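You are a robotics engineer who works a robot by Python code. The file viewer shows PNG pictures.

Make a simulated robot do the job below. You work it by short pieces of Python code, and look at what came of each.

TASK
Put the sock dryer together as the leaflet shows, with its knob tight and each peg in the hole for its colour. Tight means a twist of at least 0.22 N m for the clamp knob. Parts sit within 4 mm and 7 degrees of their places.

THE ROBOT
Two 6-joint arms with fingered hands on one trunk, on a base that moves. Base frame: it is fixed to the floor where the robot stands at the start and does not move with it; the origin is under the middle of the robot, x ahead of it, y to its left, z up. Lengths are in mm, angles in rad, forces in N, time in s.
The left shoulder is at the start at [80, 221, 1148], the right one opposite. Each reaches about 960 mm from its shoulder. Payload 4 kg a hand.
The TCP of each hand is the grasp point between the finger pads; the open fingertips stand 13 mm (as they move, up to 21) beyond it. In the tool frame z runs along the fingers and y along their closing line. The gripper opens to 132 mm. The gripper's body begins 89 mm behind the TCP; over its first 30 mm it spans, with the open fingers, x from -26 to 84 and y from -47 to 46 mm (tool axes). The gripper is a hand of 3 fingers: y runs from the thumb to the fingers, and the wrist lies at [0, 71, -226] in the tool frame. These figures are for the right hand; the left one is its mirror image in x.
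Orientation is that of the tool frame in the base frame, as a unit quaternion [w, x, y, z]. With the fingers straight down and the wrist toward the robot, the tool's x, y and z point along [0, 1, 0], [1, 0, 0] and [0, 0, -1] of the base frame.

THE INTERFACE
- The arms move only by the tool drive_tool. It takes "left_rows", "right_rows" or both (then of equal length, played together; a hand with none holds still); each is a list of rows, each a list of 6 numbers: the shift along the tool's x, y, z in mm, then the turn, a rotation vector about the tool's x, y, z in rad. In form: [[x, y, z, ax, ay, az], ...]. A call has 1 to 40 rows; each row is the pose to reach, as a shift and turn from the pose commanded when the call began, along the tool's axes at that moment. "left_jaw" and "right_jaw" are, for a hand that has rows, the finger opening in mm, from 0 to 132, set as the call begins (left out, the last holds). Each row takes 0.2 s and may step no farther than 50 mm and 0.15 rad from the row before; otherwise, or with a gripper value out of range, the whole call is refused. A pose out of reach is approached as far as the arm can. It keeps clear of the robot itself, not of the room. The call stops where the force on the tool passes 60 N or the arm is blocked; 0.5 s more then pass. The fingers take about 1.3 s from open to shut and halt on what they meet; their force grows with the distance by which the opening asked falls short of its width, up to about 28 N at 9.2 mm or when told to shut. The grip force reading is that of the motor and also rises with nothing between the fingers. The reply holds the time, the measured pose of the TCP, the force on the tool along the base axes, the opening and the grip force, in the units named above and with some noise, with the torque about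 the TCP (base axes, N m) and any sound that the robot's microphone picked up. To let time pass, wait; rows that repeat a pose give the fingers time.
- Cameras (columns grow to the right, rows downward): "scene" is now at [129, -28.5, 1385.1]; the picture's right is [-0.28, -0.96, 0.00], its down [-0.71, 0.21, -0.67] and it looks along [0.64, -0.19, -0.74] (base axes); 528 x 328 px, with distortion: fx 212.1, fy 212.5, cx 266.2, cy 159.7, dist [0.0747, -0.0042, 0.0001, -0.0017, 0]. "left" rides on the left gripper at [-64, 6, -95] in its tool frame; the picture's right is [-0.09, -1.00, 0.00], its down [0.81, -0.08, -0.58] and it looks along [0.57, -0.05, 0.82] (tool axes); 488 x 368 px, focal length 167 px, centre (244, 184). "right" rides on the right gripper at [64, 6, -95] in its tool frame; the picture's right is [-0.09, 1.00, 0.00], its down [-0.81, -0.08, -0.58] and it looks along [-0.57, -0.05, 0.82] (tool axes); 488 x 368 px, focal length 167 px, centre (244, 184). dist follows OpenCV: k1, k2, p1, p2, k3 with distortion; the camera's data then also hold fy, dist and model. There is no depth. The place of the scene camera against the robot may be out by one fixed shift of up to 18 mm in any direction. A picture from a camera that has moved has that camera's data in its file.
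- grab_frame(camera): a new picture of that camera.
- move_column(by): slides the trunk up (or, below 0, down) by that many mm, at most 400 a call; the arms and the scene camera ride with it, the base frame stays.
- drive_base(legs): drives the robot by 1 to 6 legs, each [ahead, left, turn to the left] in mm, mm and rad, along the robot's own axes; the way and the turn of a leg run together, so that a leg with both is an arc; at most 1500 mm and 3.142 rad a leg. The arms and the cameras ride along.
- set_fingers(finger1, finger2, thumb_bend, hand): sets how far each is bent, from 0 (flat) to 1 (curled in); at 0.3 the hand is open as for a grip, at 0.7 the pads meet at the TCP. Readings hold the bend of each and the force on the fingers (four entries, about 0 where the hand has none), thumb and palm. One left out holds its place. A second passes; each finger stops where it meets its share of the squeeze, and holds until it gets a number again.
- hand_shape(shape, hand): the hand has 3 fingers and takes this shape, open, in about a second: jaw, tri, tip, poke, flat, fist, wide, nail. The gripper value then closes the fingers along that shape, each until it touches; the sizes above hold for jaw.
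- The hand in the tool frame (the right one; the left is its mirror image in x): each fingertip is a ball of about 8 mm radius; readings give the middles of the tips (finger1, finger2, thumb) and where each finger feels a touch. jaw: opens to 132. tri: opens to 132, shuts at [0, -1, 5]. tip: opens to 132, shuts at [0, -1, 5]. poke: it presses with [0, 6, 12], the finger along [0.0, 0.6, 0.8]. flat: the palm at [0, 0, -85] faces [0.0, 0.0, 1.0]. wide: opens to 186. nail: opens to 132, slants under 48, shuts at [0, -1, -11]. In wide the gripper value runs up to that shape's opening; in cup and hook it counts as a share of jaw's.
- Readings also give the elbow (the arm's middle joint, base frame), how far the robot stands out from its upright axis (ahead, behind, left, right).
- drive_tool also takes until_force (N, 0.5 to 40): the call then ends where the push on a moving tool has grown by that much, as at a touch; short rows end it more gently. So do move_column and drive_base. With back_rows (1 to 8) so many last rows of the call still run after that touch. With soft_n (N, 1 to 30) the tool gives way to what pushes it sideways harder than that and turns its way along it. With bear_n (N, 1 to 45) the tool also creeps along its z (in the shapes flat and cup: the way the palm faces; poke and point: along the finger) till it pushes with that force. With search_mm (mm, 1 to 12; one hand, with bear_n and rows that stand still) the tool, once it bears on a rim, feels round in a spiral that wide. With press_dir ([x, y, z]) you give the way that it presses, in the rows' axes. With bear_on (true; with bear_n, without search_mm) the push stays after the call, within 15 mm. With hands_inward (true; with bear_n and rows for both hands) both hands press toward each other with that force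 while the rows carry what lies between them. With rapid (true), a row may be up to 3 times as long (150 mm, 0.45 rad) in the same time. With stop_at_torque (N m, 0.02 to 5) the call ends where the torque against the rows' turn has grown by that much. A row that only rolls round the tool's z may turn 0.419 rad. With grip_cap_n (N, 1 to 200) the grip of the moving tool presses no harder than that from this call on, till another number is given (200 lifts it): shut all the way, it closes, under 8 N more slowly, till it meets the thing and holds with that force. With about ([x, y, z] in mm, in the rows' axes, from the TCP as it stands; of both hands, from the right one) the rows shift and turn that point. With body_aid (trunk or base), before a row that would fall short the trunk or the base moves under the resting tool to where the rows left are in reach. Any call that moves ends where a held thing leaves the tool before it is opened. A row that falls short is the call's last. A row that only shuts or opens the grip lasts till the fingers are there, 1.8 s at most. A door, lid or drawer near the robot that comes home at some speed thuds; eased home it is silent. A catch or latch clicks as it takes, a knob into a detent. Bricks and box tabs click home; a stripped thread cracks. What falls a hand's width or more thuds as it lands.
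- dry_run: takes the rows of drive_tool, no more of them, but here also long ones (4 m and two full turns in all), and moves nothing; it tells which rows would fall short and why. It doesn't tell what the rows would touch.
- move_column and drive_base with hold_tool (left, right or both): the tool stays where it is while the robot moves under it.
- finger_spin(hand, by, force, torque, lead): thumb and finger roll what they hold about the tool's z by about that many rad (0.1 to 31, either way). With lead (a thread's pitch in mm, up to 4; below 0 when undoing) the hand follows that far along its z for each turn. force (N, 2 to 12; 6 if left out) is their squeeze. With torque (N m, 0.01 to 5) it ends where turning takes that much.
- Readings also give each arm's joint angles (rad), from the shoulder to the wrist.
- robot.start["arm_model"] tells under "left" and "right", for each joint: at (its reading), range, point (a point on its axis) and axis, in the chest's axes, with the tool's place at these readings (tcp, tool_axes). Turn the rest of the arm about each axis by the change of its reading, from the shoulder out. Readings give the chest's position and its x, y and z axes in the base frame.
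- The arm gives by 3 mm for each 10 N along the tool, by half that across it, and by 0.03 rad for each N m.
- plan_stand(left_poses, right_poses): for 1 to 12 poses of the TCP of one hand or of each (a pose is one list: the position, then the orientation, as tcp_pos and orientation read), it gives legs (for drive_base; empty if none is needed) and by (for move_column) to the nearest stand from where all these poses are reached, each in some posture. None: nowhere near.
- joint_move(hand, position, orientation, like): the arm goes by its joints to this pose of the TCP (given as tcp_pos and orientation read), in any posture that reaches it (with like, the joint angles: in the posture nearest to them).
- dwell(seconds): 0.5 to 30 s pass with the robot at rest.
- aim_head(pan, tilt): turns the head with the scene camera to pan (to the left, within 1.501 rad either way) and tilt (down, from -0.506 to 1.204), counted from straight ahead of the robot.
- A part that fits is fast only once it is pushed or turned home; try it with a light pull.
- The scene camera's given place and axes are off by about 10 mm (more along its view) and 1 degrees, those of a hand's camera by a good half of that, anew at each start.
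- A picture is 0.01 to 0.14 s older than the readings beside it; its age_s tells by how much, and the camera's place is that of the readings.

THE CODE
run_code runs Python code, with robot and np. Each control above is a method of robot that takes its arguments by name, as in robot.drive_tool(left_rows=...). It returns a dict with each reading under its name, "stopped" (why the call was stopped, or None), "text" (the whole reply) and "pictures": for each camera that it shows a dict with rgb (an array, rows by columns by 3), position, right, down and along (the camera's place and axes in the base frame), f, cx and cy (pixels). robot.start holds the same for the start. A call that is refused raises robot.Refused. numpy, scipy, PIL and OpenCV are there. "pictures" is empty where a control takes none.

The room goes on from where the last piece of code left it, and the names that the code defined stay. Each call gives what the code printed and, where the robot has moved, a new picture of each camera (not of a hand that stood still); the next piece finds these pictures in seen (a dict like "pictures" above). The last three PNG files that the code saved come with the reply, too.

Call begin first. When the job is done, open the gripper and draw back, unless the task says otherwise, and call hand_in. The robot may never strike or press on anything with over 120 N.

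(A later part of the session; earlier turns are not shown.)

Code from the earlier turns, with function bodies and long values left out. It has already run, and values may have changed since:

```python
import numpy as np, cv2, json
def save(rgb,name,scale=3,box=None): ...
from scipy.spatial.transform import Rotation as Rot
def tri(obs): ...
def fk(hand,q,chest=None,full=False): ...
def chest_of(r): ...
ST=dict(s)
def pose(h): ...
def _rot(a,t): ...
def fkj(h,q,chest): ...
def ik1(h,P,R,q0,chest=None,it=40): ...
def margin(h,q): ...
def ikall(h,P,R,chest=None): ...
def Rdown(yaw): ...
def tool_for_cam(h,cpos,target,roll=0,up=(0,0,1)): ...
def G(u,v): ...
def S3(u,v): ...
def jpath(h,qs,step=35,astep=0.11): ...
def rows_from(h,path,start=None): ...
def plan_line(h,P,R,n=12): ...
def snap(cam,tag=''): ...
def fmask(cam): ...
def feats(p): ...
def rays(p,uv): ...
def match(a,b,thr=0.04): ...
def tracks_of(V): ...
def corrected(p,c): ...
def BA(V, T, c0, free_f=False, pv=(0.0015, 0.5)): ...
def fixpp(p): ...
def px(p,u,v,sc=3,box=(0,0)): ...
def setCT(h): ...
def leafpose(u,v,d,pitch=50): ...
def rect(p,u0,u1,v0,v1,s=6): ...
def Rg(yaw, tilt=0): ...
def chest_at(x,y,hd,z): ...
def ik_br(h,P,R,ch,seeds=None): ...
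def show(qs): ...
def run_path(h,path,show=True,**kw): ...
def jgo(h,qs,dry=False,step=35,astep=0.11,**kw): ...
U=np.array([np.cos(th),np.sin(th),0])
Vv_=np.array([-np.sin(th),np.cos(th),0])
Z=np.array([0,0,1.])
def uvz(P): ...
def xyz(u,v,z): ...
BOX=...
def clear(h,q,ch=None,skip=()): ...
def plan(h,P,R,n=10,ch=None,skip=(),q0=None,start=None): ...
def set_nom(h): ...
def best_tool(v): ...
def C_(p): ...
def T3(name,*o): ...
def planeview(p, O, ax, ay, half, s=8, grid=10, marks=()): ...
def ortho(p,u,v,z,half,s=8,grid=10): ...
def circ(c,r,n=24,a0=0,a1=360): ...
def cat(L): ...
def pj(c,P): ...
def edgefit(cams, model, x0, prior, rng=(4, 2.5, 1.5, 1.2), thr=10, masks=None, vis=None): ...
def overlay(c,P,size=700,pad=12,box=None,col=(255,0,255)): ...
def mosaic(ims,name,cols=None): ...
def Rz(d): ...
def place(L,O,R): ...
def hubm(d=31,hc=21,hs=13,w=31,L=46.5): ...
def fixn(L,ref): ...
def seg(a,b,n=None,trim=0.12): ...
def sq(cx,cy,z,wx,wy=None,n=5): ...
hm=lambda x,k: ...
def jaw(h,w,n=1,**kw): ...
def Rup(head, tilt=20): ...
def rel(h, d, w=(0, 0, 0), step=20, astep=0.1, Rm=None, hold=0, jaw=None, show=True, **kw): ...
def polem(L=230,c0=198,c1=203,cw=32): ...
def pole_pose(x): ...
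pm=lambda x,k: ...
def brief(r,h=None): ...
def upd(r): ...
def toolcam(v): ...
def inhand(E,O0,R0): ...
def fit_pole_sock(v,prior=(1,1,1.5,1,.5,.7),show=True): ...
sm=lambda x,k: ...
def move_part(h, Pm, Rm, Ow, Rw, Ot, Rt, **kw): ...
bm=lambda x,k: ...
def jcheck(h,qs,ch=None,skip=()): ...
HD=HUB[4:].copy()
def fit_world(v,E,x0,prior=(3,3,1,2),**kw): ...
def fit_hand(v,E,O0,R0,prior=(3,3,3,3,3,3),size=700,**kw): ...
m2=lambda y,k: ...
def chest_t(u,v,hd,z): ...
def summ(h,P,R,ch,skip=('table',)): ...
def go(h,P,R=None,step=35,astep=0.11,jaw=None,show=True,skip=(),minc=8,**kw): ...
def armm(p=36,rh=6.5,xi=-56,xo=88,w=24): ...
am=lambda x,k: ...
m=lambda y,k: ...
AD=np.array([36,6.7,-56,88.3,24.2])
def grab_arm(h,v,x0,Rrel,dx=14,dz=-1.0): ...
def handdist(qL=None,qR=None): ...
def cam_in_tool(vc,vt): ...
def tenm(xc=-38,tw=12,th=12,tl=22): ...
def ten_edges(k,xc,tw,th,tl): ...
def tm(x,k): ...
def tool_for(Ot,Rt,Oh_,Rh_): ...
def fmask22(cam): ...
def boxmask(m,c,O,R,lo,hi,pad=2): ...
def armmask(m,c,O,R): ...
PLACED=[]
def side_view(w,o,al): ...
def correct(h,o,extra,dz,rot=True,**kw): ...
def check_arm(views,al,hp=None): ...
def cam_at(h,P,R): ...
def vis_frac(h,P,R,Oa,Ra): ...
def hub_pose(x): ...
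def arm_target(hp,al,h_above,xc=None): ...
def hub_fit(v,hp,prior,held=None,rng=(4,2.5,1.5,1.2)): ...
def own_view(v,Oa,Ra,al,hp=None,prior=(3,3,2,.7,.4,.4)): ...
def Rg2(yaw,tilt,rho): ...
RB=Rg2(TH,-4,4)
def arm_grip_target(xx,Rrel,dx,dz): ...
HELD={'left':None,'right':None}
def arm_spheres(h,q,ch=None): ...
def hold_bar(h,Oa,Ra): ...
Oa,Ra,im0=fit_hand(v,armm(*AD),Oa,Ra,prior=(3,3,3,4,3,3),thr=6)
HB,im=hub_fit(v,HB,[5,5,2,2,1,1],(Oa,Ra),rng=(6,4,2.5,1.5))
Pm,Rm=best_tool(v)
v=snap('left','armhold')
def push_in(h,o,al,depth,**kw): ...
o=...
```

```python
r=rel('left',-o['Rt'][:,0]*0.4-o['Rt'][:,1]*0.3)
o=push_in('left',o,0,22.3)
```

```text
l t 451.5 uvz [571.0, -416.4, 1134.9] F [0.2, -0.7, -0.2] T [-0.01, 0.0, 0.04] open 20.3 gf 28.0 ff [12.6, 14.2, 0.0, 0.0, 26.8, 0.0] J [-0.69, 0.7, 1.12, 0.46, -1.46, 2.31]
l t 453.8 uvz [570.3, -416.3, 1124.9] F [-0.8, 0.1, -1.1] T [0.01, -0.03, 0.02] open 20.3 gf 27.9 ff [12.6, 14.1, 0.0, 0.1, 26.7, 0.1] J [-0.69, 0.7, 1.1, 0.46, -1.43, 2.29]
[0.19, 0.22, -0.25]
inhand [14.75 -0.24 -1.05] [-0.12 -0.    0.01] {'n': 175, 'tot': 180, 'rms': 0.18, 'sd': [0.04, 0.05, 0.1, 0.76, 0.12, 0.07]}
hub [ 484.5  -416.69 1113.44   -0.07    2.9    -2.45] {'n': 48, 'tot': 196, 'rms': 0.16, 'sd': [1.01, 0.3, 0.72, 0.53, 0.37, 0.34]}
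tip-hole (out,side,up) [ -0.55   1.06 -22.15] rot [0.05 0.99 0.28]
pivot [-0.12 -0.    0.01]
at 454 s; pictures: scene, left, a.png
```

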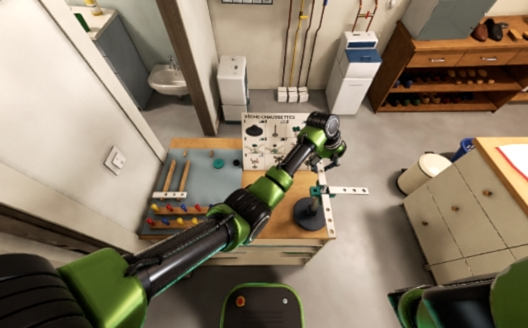

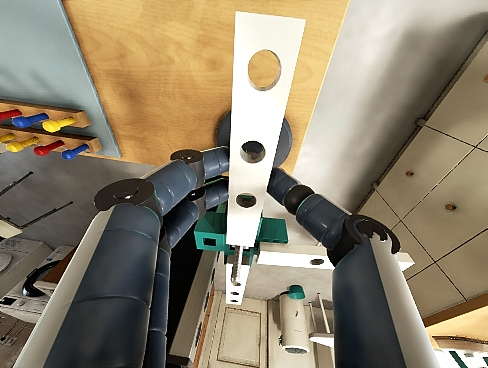

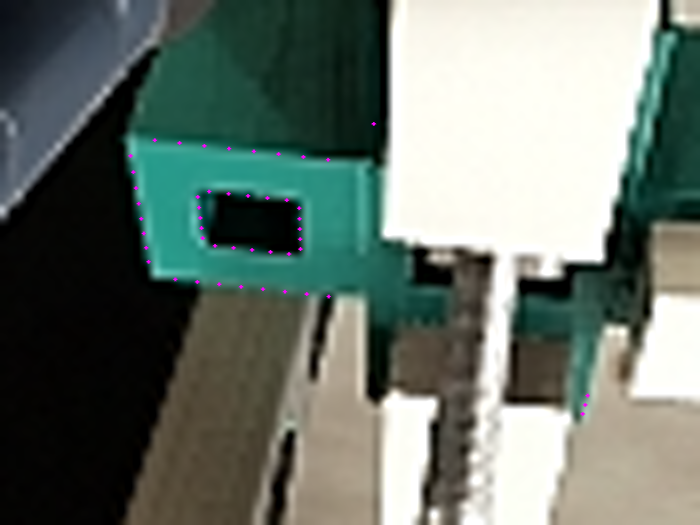

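```python
r=jaw('left',42,2)
r=rel('left',Z*65,step=10)
HELD['left']=None
PLACED.append(0)
BOX['arm0']=([504,-430,1098],[652,-397,1126])
print(uvz(pose('left')[0]))
import inspect
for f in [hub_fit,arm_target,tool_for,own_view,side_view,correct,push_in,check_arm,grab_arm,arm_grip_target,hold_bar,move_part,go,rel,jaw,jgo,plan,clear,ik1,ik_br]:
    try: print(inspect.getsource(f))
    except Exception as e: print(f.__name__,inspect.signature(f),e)
```

```text
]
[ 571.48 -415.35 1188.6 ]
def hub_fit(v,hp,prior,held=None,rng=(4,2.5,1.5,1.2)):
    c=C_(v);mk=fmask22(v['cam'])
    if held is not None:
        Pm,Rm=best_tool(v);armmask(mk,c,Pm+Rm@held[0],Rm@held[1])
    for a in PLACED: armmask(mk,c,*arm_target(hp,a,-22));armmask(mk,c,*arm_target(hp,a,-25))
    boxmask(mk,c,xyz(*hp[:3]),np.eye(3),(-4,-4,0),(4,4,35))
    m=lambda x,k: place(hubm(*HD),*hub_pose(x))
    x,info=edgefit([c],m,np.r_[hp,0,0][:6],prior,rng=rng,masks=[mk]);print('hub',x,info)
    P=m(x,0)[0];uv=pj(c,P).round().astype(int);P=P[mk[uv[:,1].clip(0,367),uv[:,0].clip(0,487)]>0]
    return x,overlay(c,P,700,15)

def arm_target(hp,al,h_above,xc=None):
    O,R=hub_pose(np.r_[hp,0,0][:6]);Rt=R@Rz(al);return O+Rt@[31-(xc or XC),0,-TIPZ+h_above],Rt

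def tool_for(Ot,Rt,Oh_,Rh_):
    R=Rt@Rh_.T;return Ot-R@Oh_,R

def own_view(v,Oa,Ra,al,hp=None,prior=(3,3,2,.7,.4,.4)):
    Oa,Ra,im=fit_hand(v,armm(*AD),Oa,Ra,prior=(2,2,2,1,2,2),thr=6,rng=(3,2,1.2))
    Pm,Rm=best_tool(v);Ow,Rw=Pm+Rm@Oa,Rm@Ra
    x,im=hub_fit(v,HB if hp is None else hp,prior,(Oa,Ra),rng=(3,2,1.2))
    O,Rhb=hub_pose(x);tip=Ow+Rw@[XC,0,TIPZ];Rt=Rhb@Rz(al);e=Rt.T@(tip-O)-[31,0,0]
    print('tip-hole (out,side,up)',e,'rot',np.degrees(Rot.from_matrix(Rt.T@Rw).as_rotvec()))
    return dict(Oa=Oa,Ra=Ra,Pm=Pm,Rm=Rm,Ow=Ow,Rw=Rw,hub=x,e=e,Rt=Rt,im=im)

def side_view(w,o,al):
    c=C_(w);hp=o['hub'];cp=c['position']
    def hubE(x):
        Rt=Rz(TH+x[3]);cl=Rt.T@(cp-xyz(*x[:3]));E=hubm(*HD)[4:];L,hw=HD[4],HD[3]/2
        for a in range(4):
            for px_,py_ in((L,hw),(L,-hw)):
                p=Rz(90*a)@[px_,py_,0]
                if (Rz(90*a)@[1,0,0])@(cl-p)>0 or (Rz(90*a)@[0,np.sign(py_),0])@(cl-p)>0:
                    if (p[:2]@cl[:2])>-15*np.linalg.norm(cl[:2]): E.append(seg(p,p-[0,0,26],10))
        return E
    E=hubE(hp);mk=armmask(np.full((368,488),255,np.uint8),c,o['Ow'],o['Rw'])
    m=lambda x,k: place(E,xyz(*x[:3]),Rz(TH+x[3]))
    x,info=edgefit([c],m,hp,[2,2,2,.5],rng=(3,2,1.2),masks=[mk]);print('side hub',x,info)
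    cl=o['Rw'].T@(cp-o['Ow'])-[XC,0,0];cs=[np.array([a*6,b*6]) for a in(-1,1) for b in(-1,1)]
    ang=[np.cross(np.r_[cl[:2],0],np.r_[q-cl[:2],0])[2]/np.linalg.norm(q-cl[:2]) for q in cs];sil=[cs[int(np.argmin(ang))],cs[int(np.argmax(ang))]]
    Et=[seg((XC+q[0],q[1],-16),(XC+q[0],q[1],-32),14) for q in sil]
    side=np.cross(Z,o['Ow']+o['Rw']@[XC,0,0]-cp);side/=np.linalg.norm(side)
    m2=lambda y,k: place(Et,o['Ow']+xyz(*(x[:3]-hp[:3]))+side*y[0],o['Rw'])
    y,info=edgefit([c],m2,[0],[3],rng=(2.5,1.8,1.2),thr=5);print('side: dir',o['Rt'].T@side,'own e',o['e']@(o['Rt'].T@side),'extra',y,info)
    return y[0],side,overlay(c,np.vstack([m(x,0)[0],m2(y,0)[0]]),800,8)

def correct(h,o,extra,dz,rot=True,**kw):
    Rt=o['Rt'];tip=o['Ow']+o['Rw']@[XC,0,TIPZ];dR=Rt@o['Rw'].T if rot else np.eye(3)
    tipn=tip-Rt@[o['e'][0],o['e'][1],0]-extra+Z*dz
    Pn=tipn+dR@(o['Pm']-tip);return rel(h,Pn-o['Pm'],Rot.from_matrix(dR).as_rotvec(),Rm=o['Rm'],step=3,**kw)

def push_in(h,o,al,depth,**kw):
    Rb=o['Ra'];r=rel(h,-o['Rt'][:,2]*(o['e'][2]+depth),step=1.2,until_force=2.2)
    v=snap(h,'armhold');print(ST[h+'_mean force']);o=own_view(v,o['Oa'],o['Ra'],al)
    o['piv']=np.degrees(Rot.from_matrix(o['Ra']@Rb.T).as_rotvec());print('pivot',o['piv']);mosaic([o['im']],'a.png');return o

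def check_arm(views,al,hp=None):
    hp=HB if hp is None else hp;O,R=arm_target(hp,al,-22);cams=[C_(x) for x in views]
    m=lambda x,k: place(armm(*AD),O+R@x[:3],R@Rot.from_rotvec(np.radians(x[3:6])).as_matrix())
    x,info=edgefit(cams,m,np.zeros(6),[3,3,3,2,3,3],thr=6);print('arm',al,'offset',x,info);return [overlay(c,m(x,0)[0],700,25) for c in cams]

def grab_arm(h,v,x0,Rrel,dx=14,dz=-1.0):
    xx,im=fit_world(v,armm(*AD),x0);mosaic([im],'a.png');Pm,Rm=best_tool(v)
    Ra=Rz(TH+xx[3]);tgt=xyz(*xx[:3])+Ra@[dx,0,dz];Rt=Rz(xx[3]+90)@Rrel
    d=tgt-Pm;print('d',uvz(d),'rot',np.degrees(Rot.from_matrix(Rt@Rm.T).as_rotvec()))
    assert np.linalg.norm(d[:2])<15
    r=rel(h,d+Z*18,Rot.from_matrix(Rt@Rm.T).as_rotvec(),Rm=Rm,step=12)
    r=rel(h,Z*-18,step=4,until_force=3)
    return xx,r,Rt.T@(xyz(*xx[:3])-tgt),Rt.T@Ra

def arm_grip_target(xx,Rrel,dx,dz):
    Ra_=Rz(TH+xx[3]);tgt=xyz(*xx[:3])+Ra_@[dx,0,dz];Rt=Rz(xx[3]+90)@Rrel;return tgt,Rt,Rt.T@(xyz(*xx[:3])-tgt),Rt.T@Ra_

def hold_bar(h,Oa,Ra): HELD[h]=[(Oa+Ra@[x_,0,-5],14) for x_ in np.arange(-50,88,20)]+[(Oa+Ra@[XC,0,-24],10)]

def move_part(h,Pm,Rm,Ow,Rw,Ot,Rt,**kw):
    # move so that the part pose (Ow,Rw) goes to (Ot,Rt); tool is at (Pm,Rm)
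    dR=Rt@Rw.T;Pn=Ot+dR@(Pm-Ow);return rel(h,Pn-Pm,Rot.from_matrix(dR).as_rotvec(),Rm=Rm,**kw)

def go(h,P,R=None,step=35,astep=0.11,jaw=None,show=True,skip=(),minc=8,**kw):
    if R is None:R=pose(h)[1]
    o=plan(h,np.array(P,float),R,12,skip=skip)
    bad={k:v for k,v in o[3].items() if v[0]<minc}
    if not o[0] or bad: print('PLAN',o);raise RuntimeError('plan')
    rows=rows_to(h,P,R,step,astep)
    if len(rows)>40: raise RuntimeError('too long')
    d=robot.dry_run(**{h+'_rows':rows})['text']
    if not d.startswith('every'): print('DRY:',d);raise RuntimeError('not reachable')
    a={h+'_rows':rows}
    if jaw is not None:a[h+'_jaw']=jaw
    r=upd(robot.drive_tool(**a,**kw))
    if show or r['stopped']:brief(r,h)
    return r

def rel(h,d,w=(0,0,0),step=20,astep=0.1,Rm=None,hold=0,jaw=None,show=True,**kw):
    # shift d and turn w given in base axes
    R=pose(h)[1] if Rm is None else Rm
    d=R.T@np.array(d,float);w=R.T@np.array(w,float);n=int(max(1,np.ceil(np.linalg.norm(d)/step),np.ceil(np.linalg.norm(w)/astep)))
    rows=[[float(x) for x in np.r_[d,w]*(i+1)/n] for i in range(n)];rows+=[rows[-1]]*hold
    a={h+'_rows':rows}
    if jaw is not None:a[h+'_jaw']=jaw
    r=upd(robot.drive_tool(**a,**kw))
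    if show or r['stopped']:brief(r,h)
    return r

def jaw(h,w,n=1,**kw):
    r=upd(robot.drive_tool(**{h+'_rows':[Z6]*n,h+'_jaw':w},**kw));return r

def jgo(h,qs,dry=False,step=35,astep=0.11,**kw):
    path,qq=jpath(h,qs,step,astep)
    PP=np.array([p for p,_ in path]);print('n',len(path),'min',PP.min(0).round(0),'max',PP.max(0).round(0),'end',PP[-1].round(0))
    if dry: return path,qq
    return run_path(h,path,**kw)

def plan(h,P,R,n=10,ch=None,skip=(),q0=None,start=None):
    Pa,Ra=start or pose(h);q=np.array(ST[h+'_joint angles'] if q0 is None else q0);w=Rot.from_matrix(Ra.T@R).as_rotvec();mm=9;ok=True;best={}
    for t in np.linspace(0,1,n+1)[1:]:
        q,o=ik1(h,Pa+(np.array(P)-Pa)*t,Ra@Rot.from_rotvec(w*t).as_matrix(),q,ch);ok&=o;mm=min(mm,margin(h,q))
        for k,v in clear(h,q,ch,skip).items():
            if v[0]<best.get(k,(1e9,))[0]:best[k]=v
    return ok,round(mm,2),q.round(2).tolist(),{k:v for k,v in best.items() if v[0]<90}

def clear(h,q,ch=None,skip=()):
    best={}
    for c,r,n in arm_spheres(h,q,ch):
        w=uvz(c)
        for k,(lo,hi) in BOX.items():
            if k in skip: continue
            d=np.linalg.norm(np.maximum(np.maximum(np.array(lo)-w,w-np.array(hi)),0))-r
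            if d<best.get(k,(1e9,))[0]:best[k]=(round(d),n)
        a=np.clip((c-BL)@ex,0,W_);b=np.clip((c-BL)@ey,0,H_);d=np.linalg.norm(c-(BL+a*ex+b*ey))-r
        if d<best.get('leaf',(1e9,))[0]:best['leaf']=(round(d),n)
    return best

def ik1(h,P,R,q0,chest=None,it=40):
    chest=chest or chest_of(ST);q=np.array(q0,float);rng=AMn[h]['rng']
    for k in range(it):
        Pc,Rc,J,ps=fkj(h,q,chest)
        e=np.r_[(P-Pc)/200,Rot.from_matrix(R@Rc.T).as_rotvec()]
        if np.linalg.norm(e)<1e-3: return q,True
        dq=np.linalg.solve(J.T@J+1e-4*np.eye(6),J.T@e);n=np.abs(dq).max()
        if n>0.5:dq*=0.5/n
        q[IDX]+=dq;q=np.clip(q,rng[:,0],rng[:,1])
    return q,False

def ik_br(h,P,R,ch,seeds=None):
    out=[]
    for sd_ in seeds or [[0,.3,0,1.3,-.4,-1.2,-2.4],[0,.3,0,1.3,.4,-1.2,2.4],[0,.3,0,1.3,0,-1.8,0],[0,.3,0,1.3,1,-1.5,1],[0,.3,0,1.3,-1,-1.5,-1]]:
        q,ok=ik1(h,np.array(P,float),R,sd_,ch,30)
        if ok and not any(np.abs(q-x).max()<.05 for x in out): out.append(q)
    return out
at 458 s; pictures: scene, left
```

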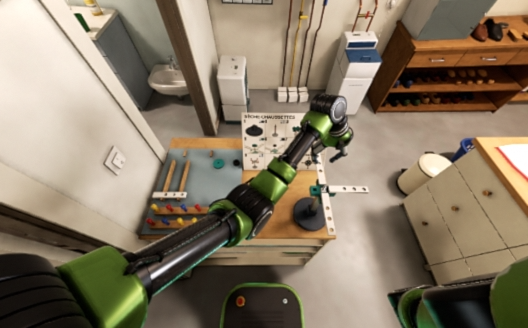

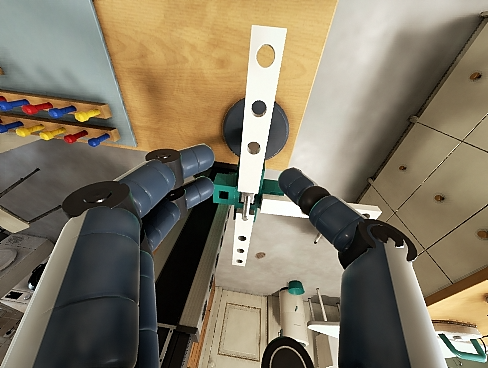

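```python
v=snap('left','after3')
ims=check_arm([v],0)
x,im=hub_fit(v,HB,[3,3,2,1,1,1])
mosaic(ims+[im],'a.png')
```

```text
arm 0 offset [-0.97  0.13 -4.92  0.12  4.08  0.42] {'n': 118, 'tot': 180, 'rms': 0.18, 'sd': [0.21, 0.08, 0.5, 1.9, 0.56, 0.11]}
hub [ 487.75 -415.22 1111.39   -0.37    2.67   -2.41] {'n': 6, 'tot': 196, 'rms': 0.22, 'sd': [1.71, 0.51, 1.68, 0.72, 0.99, 0.96]}
at 458 s; pictures: scene, a.png
```

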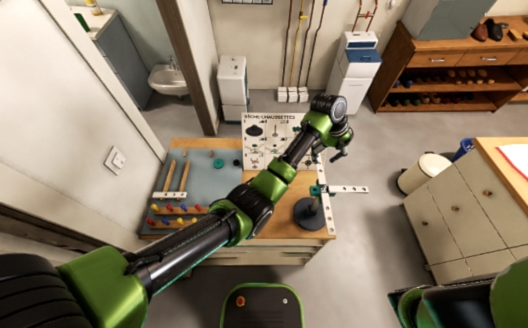

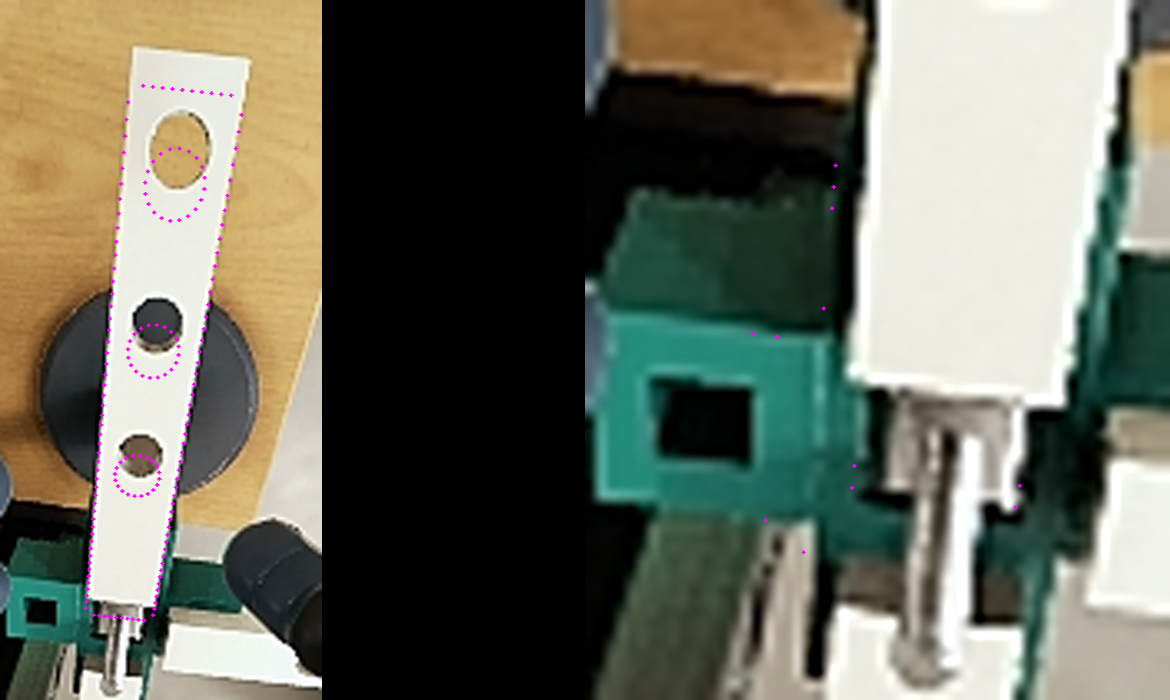

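```python
def hub_fit2(vs,hp,prior,held=None,rng=(4,2.5,1.5,1.2),fm=False):
    cs=[C_(v) for v in vs];mks=[]
    for v,c in zip(vs,cs):
        mk=fmask22(v['cam']) if fm else np.full((368,488),255,np.uint8)
        if held is not None and v['cam']==held[0]:
            Pm,Rm=best_tool(v);armmask(mk,c,Pm+Rm@held[1],Rm@held[2])
        for a in PLACED: armmask(mk,c,*arm_target(hp,a,-22));armmask(mk,c,*arm_target(hp,a,-25))
        boxmask(mk,c,xyz(*hp[:3]),np.eye(3),(-4,-4,0),(4,4,35));mks.append(mk)
    m=lambda x,k: place(hubm(*HD),*hub_pose(x))
    x,info=edgefit(cs,m,np.r_[hp,0,0][:6],prior,rng=rng,masks=mks);print('hub',x,info)
    P=m(x,0)[0];ims=[]
    for c,mk in zip(cs,mks):
        uv=pj(c,P).round().astype(int);ims.append(overlay(c,P[mk[uv[:,1].clip(0,367),uv[:,0].clip(0,487)]>0],700,15))
    return x,ims
HB0=np.array([487,-415.3,1112.7,0,2.7,0.])
x,ims=hub_fit2([v],HB0,[3,3,1,1,1,1])
ims+=check_arm([v],0,x)
mosaic(ims,'a.png')
```

```text
hub [ 488.89 -416.56 1112.07    0.25    2.2    -0.27] {'n': 49, 'tot': 196, 'rms': 0.2, 'sd': [0.87, 0.23, 0.8, 0.54, 0.89, 0.74]}
arm 0 offset [-0.01  1.04 -2.76 -0.19  2.24  0.21] {'n': 177, 'tot': 180, 'rms': 0.17, 'sd': [0.08, 0.07, 0.24, 1.62, 0.3, 0.08]}
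at 458 s; pictures: a.png
```

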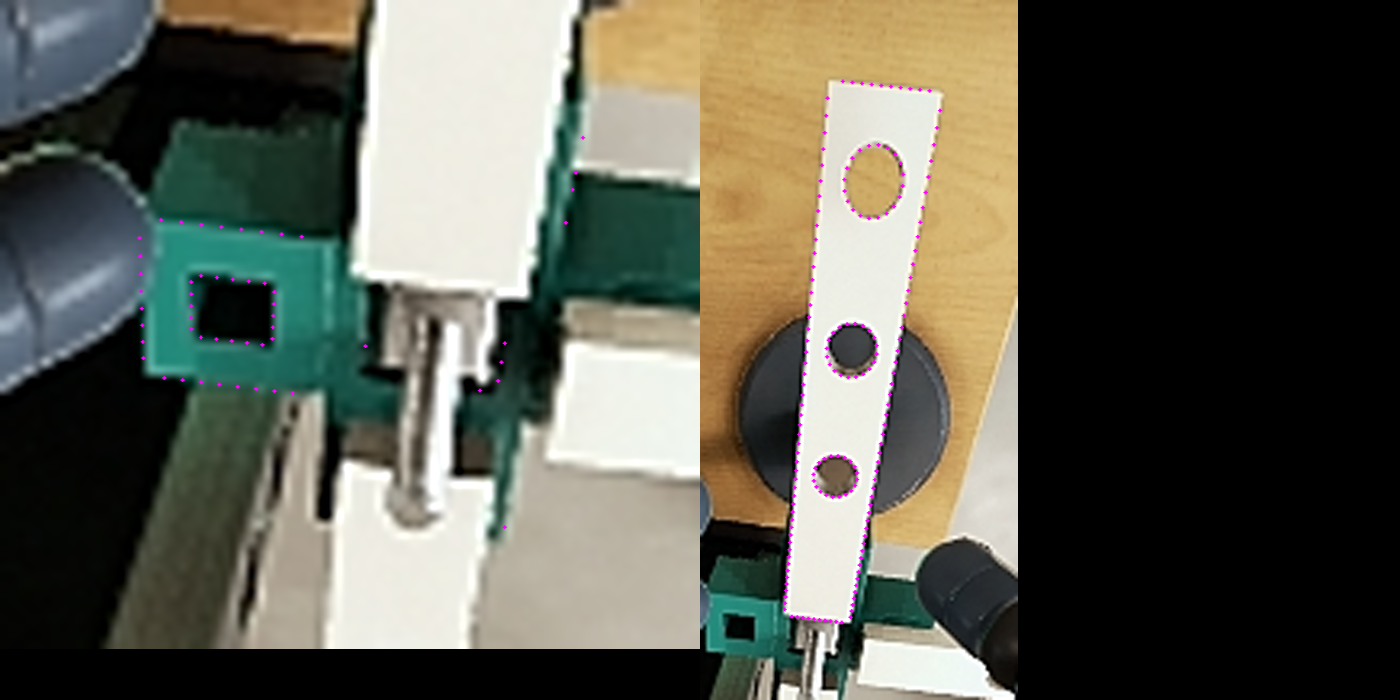

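```python
HB=np.array([488.3,-416.0,1112.4,0,2.5,-0.2])
ch=chest_of(ST);print(uvz(ch[0]))
xx0=np.array([563.6,250,905,-90.])
tgt,Rt,Oa,Ra=arm_grip_target(xx0,RB,9,-0.7)
print(uvz(tgt),Rt)
for dz in (0,20,40,60,80,100,140):
    print(dz,summ('left',tgt+Z*dz,Rt,ch))
print(np.round(ST['left_joint angles'],2))
```

```text
[  27.48 -202.46 1579.7 ]
[563.6 241.  904.3] [[ 0.12  0.99  0.08]
 [ 0.99 -0.13  0.06]
 [ 0.07  0.07 -1.  ]]
0 [([0.38, 0.63, 0.55, -0.28, -1.75, -0.33], {'pegs': (-22, 'knuckle'), 'wall': (42, 'palm'), 'switch': (25, 'wrist')})]
20 [([0.38, 0.57, 0.72, -0.28, -1.85, -0.36], {'pegs': (-4, 'knuckle'), 'wall': (42, 'palm'), 'switch': (25, 'wrist')})]
40 [([0.38, 0.54, 0.84, -0.29, -1.94, -0.38], {'pegs': (12, 'tip'), 'wall': (42, 'palm'), 'switch': (25, 'wrist')})]
60 [([0.38, 0.52, 0.93, -0.3, -2.01, -0.41], {'pegs': (15, 'tip'), 'wall': (42, 'palm'), 'switch': (25, 'wrist')})]
80 []
100 []
140 []
[-0.69  0.74  0.    1.22  0.46 -1.57  2.37]
at 458 s; pictures: none, as the robot has not moved
```

```python
qpre=ik_br('left',tgt+Z*55,Rt,ch)[0];print(qpre.round(2))
W=[[-0.62,0.55,1.45,0.35,-1.7,2.2],[-0.25,0.55,1.4,0.1,-1.8,0.9],[0.1,0.55,1.25,-0.2,-1.85,-0.2],[0.3,0.52,1.1,-0.28,-1.95,-0.38],qpre]
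path,qq=jgo('left',W,dry=True)
print(jcheck('left',W))
for p,R in path[::3]: print(uvz(p).round(0),R[:,2].round(2))
```

```text
[ 0.38  0.52  0.    0.91 -0.3  -1.99 -0.4 ]
n 29 min [ 522. -450.  959.] max [ 766.  171. 1175.] end [589. 171. 959.]
{'table': (71, 'tip'), 'pegs': (14, 'tip'), 'wall': (42, 'palm'), 'switch': (25, 'wrist'), 'pole': (30, 'tip'), 'stud': (58, 'knuckle'), 'arm180': (85, 'knuckle'), 'arm270': (62, 'tip'), 'arm0': (13, 'tip'), 'leaf': (90, 'tip')}
[ 573. -383. 1175.] [ 0.03  0.16 -0.99]
[ 571. -316. 1152.] [ 0.11  0.24 -0.97]
[ 646. -241. 1151.] [ 0.34  0.27 -0.9 ]
[ 709. -163. 1156.] [ 0.53  0.26 -0.81]
[ 748.  -94. 1158.] [ 0.64  0.2  -0.74]
[ 768.   -2. 1139.] [ 0.68  0.15 -0.72]
[ 758.   85. 1111.] [ 0.63  0.07 -0.77]
[ 729.  138. 1082.] [ 0.54  0.06 -0.84]
[ 664.  204. 1032.] [ 0.36  0.09 -0.93]
[589. 236. 976.] [ 0.15  0.07 -0.99]
at 458 s; pictures: none, as the robot has not moved
```

```python
W=[[-0.68,0.7,1.45,0.42,-1.78,2.35],[-0.5,0.65,1.5,0.3,-1.8,2.0],[-0.25,0.55,1.45,0.1,-1.85,0.9],[0.1,0.5,1.3,-0.2,-1.9,-0.2],[0.3,0.52,1.1,-0.28,-1.95,-0.38],qpre]
path,qq=jgo('left',W,dry=True)
print(jcheck('left',W))
for p,R in path[::3]: print(uvz(p).round(0),R[:,2].round(2))
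```

```text
n 31 min [ 510. -461.  959.] max [ 750.  171. 1238.] end [589. 171. 959.]
{'table': (71, 'tip'), 'pegs': (14, 'tip'), 'wall': (42, 'palm'), 'switch': (25, 'wrist'), 'pole': (80, 'tip'), 'stud': (74, 'tip'), 'arm180': (106, 'tip'), 'arm270': (83, 'tip'), 'arm0': (63, 'tip'), 'leaf': (102, 'tip')}
[ 565. -395. 1217.] [ 0.02  0.14 -0.99]
[ 606. -324. 1232.] [ 0.17  0.19 -0.97]
[ 652. -257. 1229.] [ 0.28  0.24 -0.93]
[ 701. -186. 1208.] [ 0.47  0.27 -0.84]
[ 733. -122. 1187.] [ 0.6   0.24 -0.76]
[ 751.  -61. 1165.] [ 0.66  0.19 -0.73]
[ 752.   29. 1128.] [ 0.65  0.13 -0.75]
[ 721.  110. 1086.] [ 0.56  0.05 -0.83]
[ 689.  165. 1053.] [ 0.44  0.08 -0.89]
[ 642.  220. 1019.] [ 0.31  0.09 -0.95]
[564. 241. 959.] [ 0.08  0.06 -1.  ]
at 458 s; pictures: none, as the robot has not moved
```

```python
jaw('left',38,1)
r=jgo('left',W)
v=snap('left','arm4pre')
xx,im=fit_world(v,armm(*AD),xx0)
mosaic([im],'a.png');print(uvz(best_tool(v)[0]))
```

```text
n 31 min [ 510. -461.  959.] max [ 750.  171. 1238.] end [589. 171. 959.]
l t 465.9 uvz [564.9, 240.6, 959.7] F [-0.6, 0.2, -0.2] T [0.01, 0.03, 0.0] open 38.2 gf 0.0 ff [0.1, 0.0, 0.0, 0.1, 0.0, 0.1] J [0.38, 0.52, 0.92, -0.3, -2.0, -0.41]
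[564.61 250.25 903.89 -90.08] {'n': 180, 'tot': 180, 'rms': 0.17, 'sd': [0.06, 0.07, 0.19, 0.06]}
[566.8  240.46 959.74]
at 466 s; pictures: scene, left, a.png
```

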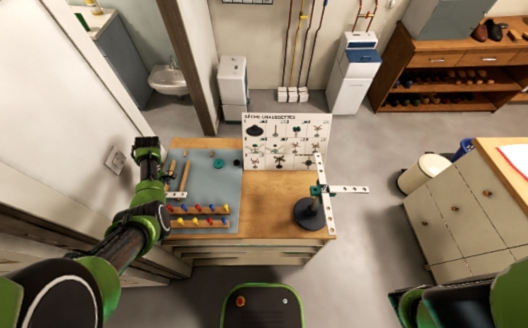

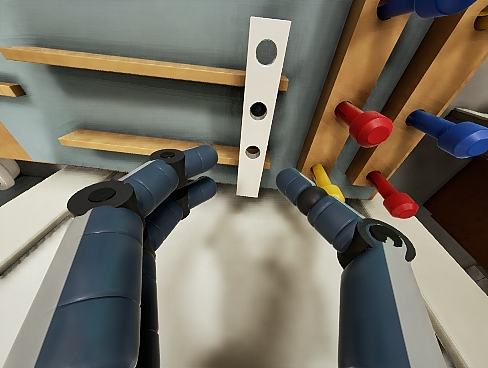

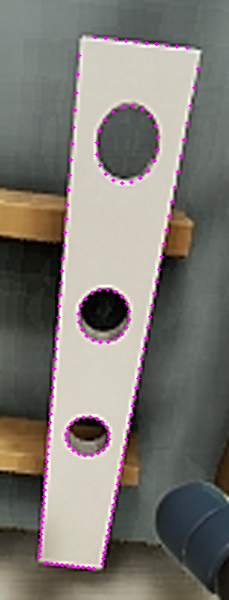

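```python
xx,r,Oa,Ra=grab_arm('left',v,xx0,RB,dx=9,dz=-0.2)
v=snap('left','arm4at')
xx2,im=fit_world(v,armm(*AD),xx);print(uvz(best_tool(v)[0]));mosaic([im],'a.png')
```

```text
[564.61 250.25 903.89 -90.08] {'n': 180, 'tot': 180, 'rms': 0.17, 'sd': [0.06, 0.07, 0.19, 0.06]}
d [ -2.2    0.78 -56.05] rot [-0.05  0.13  0.27]
l t 467.7 uvz [565.1, 243.0, 922.5] F [-0.4, 0.6, -0.3] T [-0.05, 0.01, 0.02] open 38.2 gf 0.0 ff [0.0, 0.0, 0.0, 0.0, 0.1, 0.0] J [0.38, 0.57, 0.72, -0.28, -1.85, -0.35]
l t 469.2 uvz [565.1, 239.8, 902.7] F [0.9, 0.0, -0.3] T [0.0, 0.0, 0.0] open 38.2 gf 0.1 ff [0.0, 0.0, 0.0, 0.0, 0.1, 0.0] J [0.38, 0.62, 0.57, -0.28, -1.75, -0.32]
[564.84 249.64 903.85 -90.19] {'n': 167, 'tot': 180, 'rms': 0.18, 'sd': [0.04, 0.08, 0.12, 0.05]}
[565.65 240.33 903.45]
at 470 s; pictures: scene, left, a.png
```

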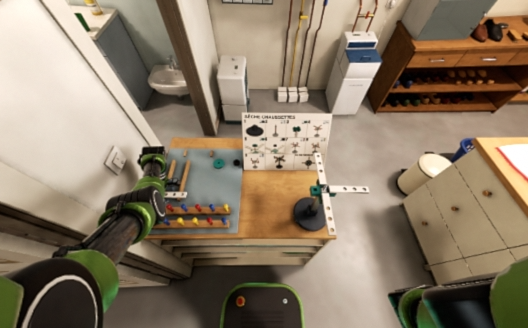

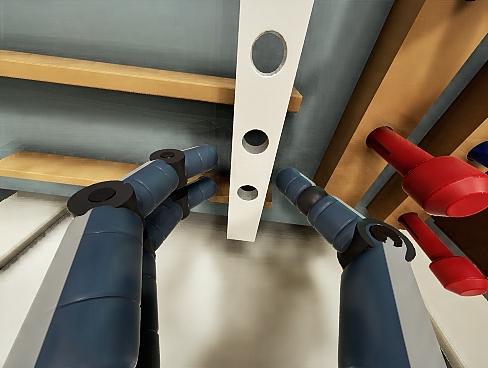

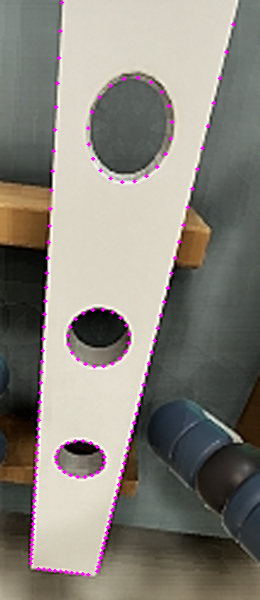

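```python
r=jaw('left',10,2);brief(r,'left')
r=rel('left',Z*50,step=6)
v=snap('left','armhold')
Oa,Ra,im=fit_hand(v,armm(*AD),Oa,Ra,prior=(2,2,2,1.5,3,3),thr=6)
mosaic([im],'a.png');print(Oa,Ra);hold_bar('left',Oa,Ra)
```

```text
l t 470.9 uvz [565.1, 239.8, 902.8] F [0.2, -0.3, -0.4] T [-0.03, -0.01, 0.0] open 22.2 gf 28.1 ff [13.2, 12.6, 0.1, 0.0, 25.8, 0.1] J [0.38, 0.62, 0.57, -0.28, -1.75, -0.32]
l t 473.2 uvz [563.4, 240.9, 952.8] F [-0.3, 0.5, -0.4] T [0.03, 0.02, 0.04] open 22.2 gf 27.8 ff [13.1, 12.8, 0.0, 0.0, 25.9, 0.0] J [0.38, 0.52, 0.9, -0.3, -1.98, -0.39]
inhand [ 9.39  2.12 -1.14] [ 0.53 -0.24  0.41] {'n': 168, 'tot': 180, 'rms': 0.2, 'sd': [0.07, 0.05, 0.12, 1.05, 0.14, 0.09]}
[ 9.39  2.12 -1.14] [[-1.   -0.01  0.07]
 [-0.    1.    0.08]
 [-0.07  0.08 -0.99]]
at 474 s; pictures: scene, left, a.png
```

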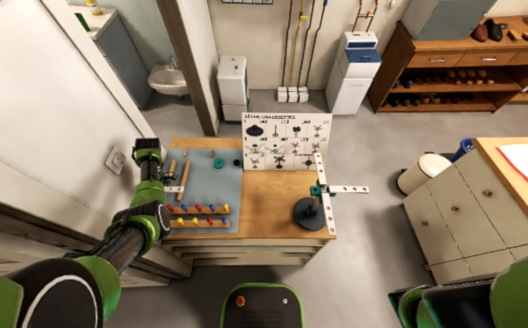

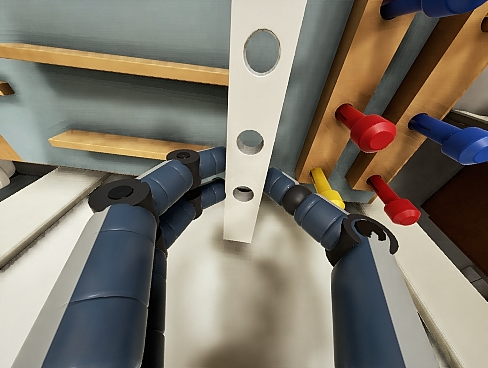

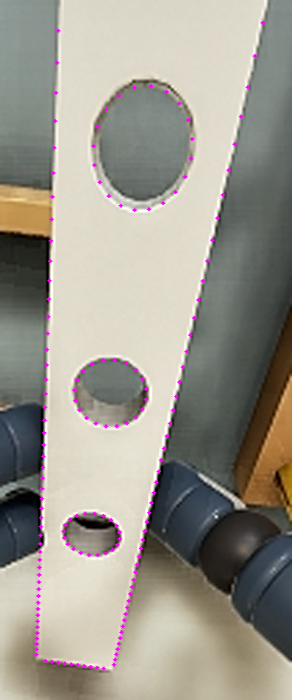

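```python
Ot,Rt=arm_target(HB,90,45)
Pt,Rtool=tool_for(Ot,Rt,Oa,Ra);print(uvz(Pt))
for dz in (-67,-45,0,30):
    print(dz,summ('left',Pt+Z*dz,Rtool,ch))
def lobe_vis(h,P,R,Oa,Ra,al):
    c=cam_at(h,P,R);mk=armmask(fmask22(h),c,P+R@Oa,R@Ra)
    for a in PLACED: armmask(mk,c,*arm_target(HB,a,-22))
    O,Rh=hub_pose(HB);uv=pj(c,place(sq(31,0,0,12.5),O,Rh@Rz(al))[0]).round().astype(int)
    return round(float((mk[uv[:,1].clip(0,367),uv[:,0].clip(0,487)]>0).mean()),2)
for up in (-35,-20,0):
  for du in (-40,-25,0,25,40):
    print(up,du,[(lobe_vis('left',Pt+Z*up+U*du+Vv_*dv,Rtool,Oa,Ra,90),vis_frac('left',Pt+Z*up+U*du+Vv_*dv,Rtool,Oa,Ra)) for dv in(-40,0,30,60,90)])
```

```text
[ 489.99 -337.06 1190.94]
-67 [([-0.81, 0.33, 1.7, -0.42, -1.56, -2.41], {'pole': (-10, 'held'), 'stud': (-2, 'held'), 'arm180': (4, 'held'), 'arm270': (20, 'held'), 'arm0': (2, 'held')})]
-45 [([-0.81, 0.35, 1.73, -0.42, -1.61, -2.43], {'pole': (-1, 'held'), 'stud': (-2, 'held'), 'arm180': (9, 'held'), 'arm270': (23, 'held'), 'arm0': (8, 'held')})]
0 [([-0.81, 0.41, 1.8, -0.43, -1.71, -2.48], {'pole': (44, 'held'), 'stud': (18, 'held'), 'arm180': (36, 'held'), 'arm270': (49, 'held'), 'arm0': (35, 'held')})]
30 [([-0.81, 0.45, 1.83, -0.43, -1.78, -2.51], {'stud': (43, 'held')})]
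-35 -40 [(0.9, 0.23), (0.0, 0.05), (0.95, 0.18), (1.0, 0.22), (1.0, 0.21)]
-35 -25 [(0.4, 0.12), (0.05, 0.05), (0.65, 0.15), (0.65, 0.13), (1.0, 0.19)]
-35 0 [(0.0, 0.0), (0.0, 0.0), (0.0, 0.01), (0.0, 0.03), (0.9, 0.16)]
-35 25 [(0.0, 0.04), (0.0, 0.02), (0.35, 0.08), (0.65, 0.13), (0.95, 0.17)]
-35 40 [(0.0, 0.08), (0.0, 0.03), (0.15, 0.08), (1.0, 0.22), (1.0, 0.21)]
-20 -40 [(1.0, 0.23), (0.0, 0.02), (0.45, 0.14), (1.0, 0.22), (1.0, 0.2)]
-20 -25 [(0.55, 0.13), (0.0, 0.03), (0.55, 0.1), (0.55, 0.12), (0.55, 0.11)]
-20 0 [(0.0, 0.01), (0.0, 0.0), (0.0, 0.0), (0.0, 0.0), (0.0, 0.04)]
-20 25 [(0.25, 0.08), (0.0, 0.0), (0.0, 0.04), (0.6, 0.1), (0.55, 0.1)]
-20 40 [(0.45, 0.13), (0.0, 0.01), (0.0, 0.03), (0.9, 0.19), (1.0, 0.22)]
0 -40 [(1.0, 0.23), (0.0, 0.03), (0.0, 0.05), (1.0, 0.16), (1.0, 0.18)]
0 -25 [(0.4, 0.13), (0.0, 0.01), (0.05, 0.05), (0.4, 0.11), (0.35, 0.09)]
0 0 [(0.0, 0.01), (0.0, 0.0), (0.0, 0.0), (0.0, 0.0), (0.0, 0.0)]
0 25 [(0.35, 0.1), (0.0, 0.0), (0.0, 0.01), (0.15, 0.05), (0.45, 0.1)]
0 40 [(1.0, 0.2), (0.0, 0.0), (0.0, 0.0), (0.05, 0.04), (1.0, 0.17)]
at 474 s; pictures: none, as the robot has not moved
```

```python
Pv=Pt+Z*(-20)+U*(-40)+Vv_*65
qv=ik_br('left',Pv,Rtool,ch)[0];print(qv.round(2))
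W=[[0.3,0.5,1.12,-0.28,-1.95,-0.38],[0.1,0.45,1.4,-0.2,-1.9,-0.3],[-0.2,0.42,1.65,-0.25,-1.85,-1.2],[-0.55,0.42,1.9,-0.35,-1.8,-2.15],qv]
path,qq=jgo('left',W,dry=True)
print(jcheck('left',W))
for p,R in path[::3]: print(uvz(p).round(0),R[:,2].round(2))
```

```text
[-0.77  0.21  0.    2.03 -0.41 -1.73 -2.52]
n 36 min [ 414. -333.  975.] max [ 721.  161. 1235.] end [ 414. -324. 1172.]
{'table': (82, 'held'), 'pegs': (50, 'knuckle'), 'wall': (14, 'held'), 'switch': (35, 'palm'), 'pole': (48, 'held'), 'stud': (70, 'held'), 'arm180': (64, 'held'), 'arm270': (96, 'held'), 'arm0': (75, 'held'), 'leaf': (102, 'held')}
[591. 234. 975.] [ 0.16  0.08 -0.98]
[ 657.  196. 1031.] [ 0.37  0.07 -0.92]
[ 706.  118. 1084.] [ 0.55  0.   -0.83]
[ 719.   56. 1109.] [ 0.58 -0.14 -0.8 ]
[ 717.  -13. 1130.] [ 0.52 -0.31 -0.79]
[ 702.  -77. 1151.] [ 0.42 -0.44 -0.79]
[ 681. -124. 1166.] [ 0.31 -0.51 -0.81]
[ 653. -175. 1186.] [ 0.18 -0.52 -0.83]
[ 620. -215. 1205.] [ 0.06 -0.48 -0.87]
[ 586. -247. 1223.] [-0.01 -0.4  -0.92]
[ 541. -268. 1221.] [-0.06 -0.27 -0.96]
[ 476. -273. 1185.] [-0.09 -0.1  -0.99]
at 474 s; pictures: none, as the robot has not moved
```

```python
r=jgo('left',W)
v1=snap('left','hubview')
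Oa,Ra,im=fit_hand(v1,armm(*AD),Oa,Ra,prior=(2,2,2,1,2,2),thr=6)
x,ims=hub_fit2([v1],HB,[3,3,2,1,.7,.7],held=('left',Oa,Ra),fm=True)
mosaic([im]+ims,'a.png');save(v1['rgb'],'b.png',3)
```

```text
n 36 min [ 414. -333.  975.] max [ 721.  161. 1235.] end [ 414. -324. 1172.]
l t 482.2 uvz [450.2, -272.8, 1172.2] F [-0.5, 0.1, -0.8] T [0.0, -0.02, -0.04] open 21.8 gf 27.6 ff [12.4, 11.8, 0.0, 0.1, 24.2, 0.0] J [-0.78, 0.21, 2.03, -0.4, -1.74, -2.52]
inhand [ 9.93 -0.02 -0.79] [-0.34  0.26  0.47] {'n': 156, 'tot': 180, 'rms': 0.2, 'sd': [0.1, 0.06, 0.19, 0.91, 0.24, 0.09]}
hub [ 485.46 -415.56 1112.6     0.78    2.28   -0.28] {'n': 31, 'tot': 196, 'rms': 0.16, 'sd': [0.5, 1.73, 1.42, 0.57, 0.65, 0.67]}
at 483 s; pictures: scene, left, a.png, b.png
```

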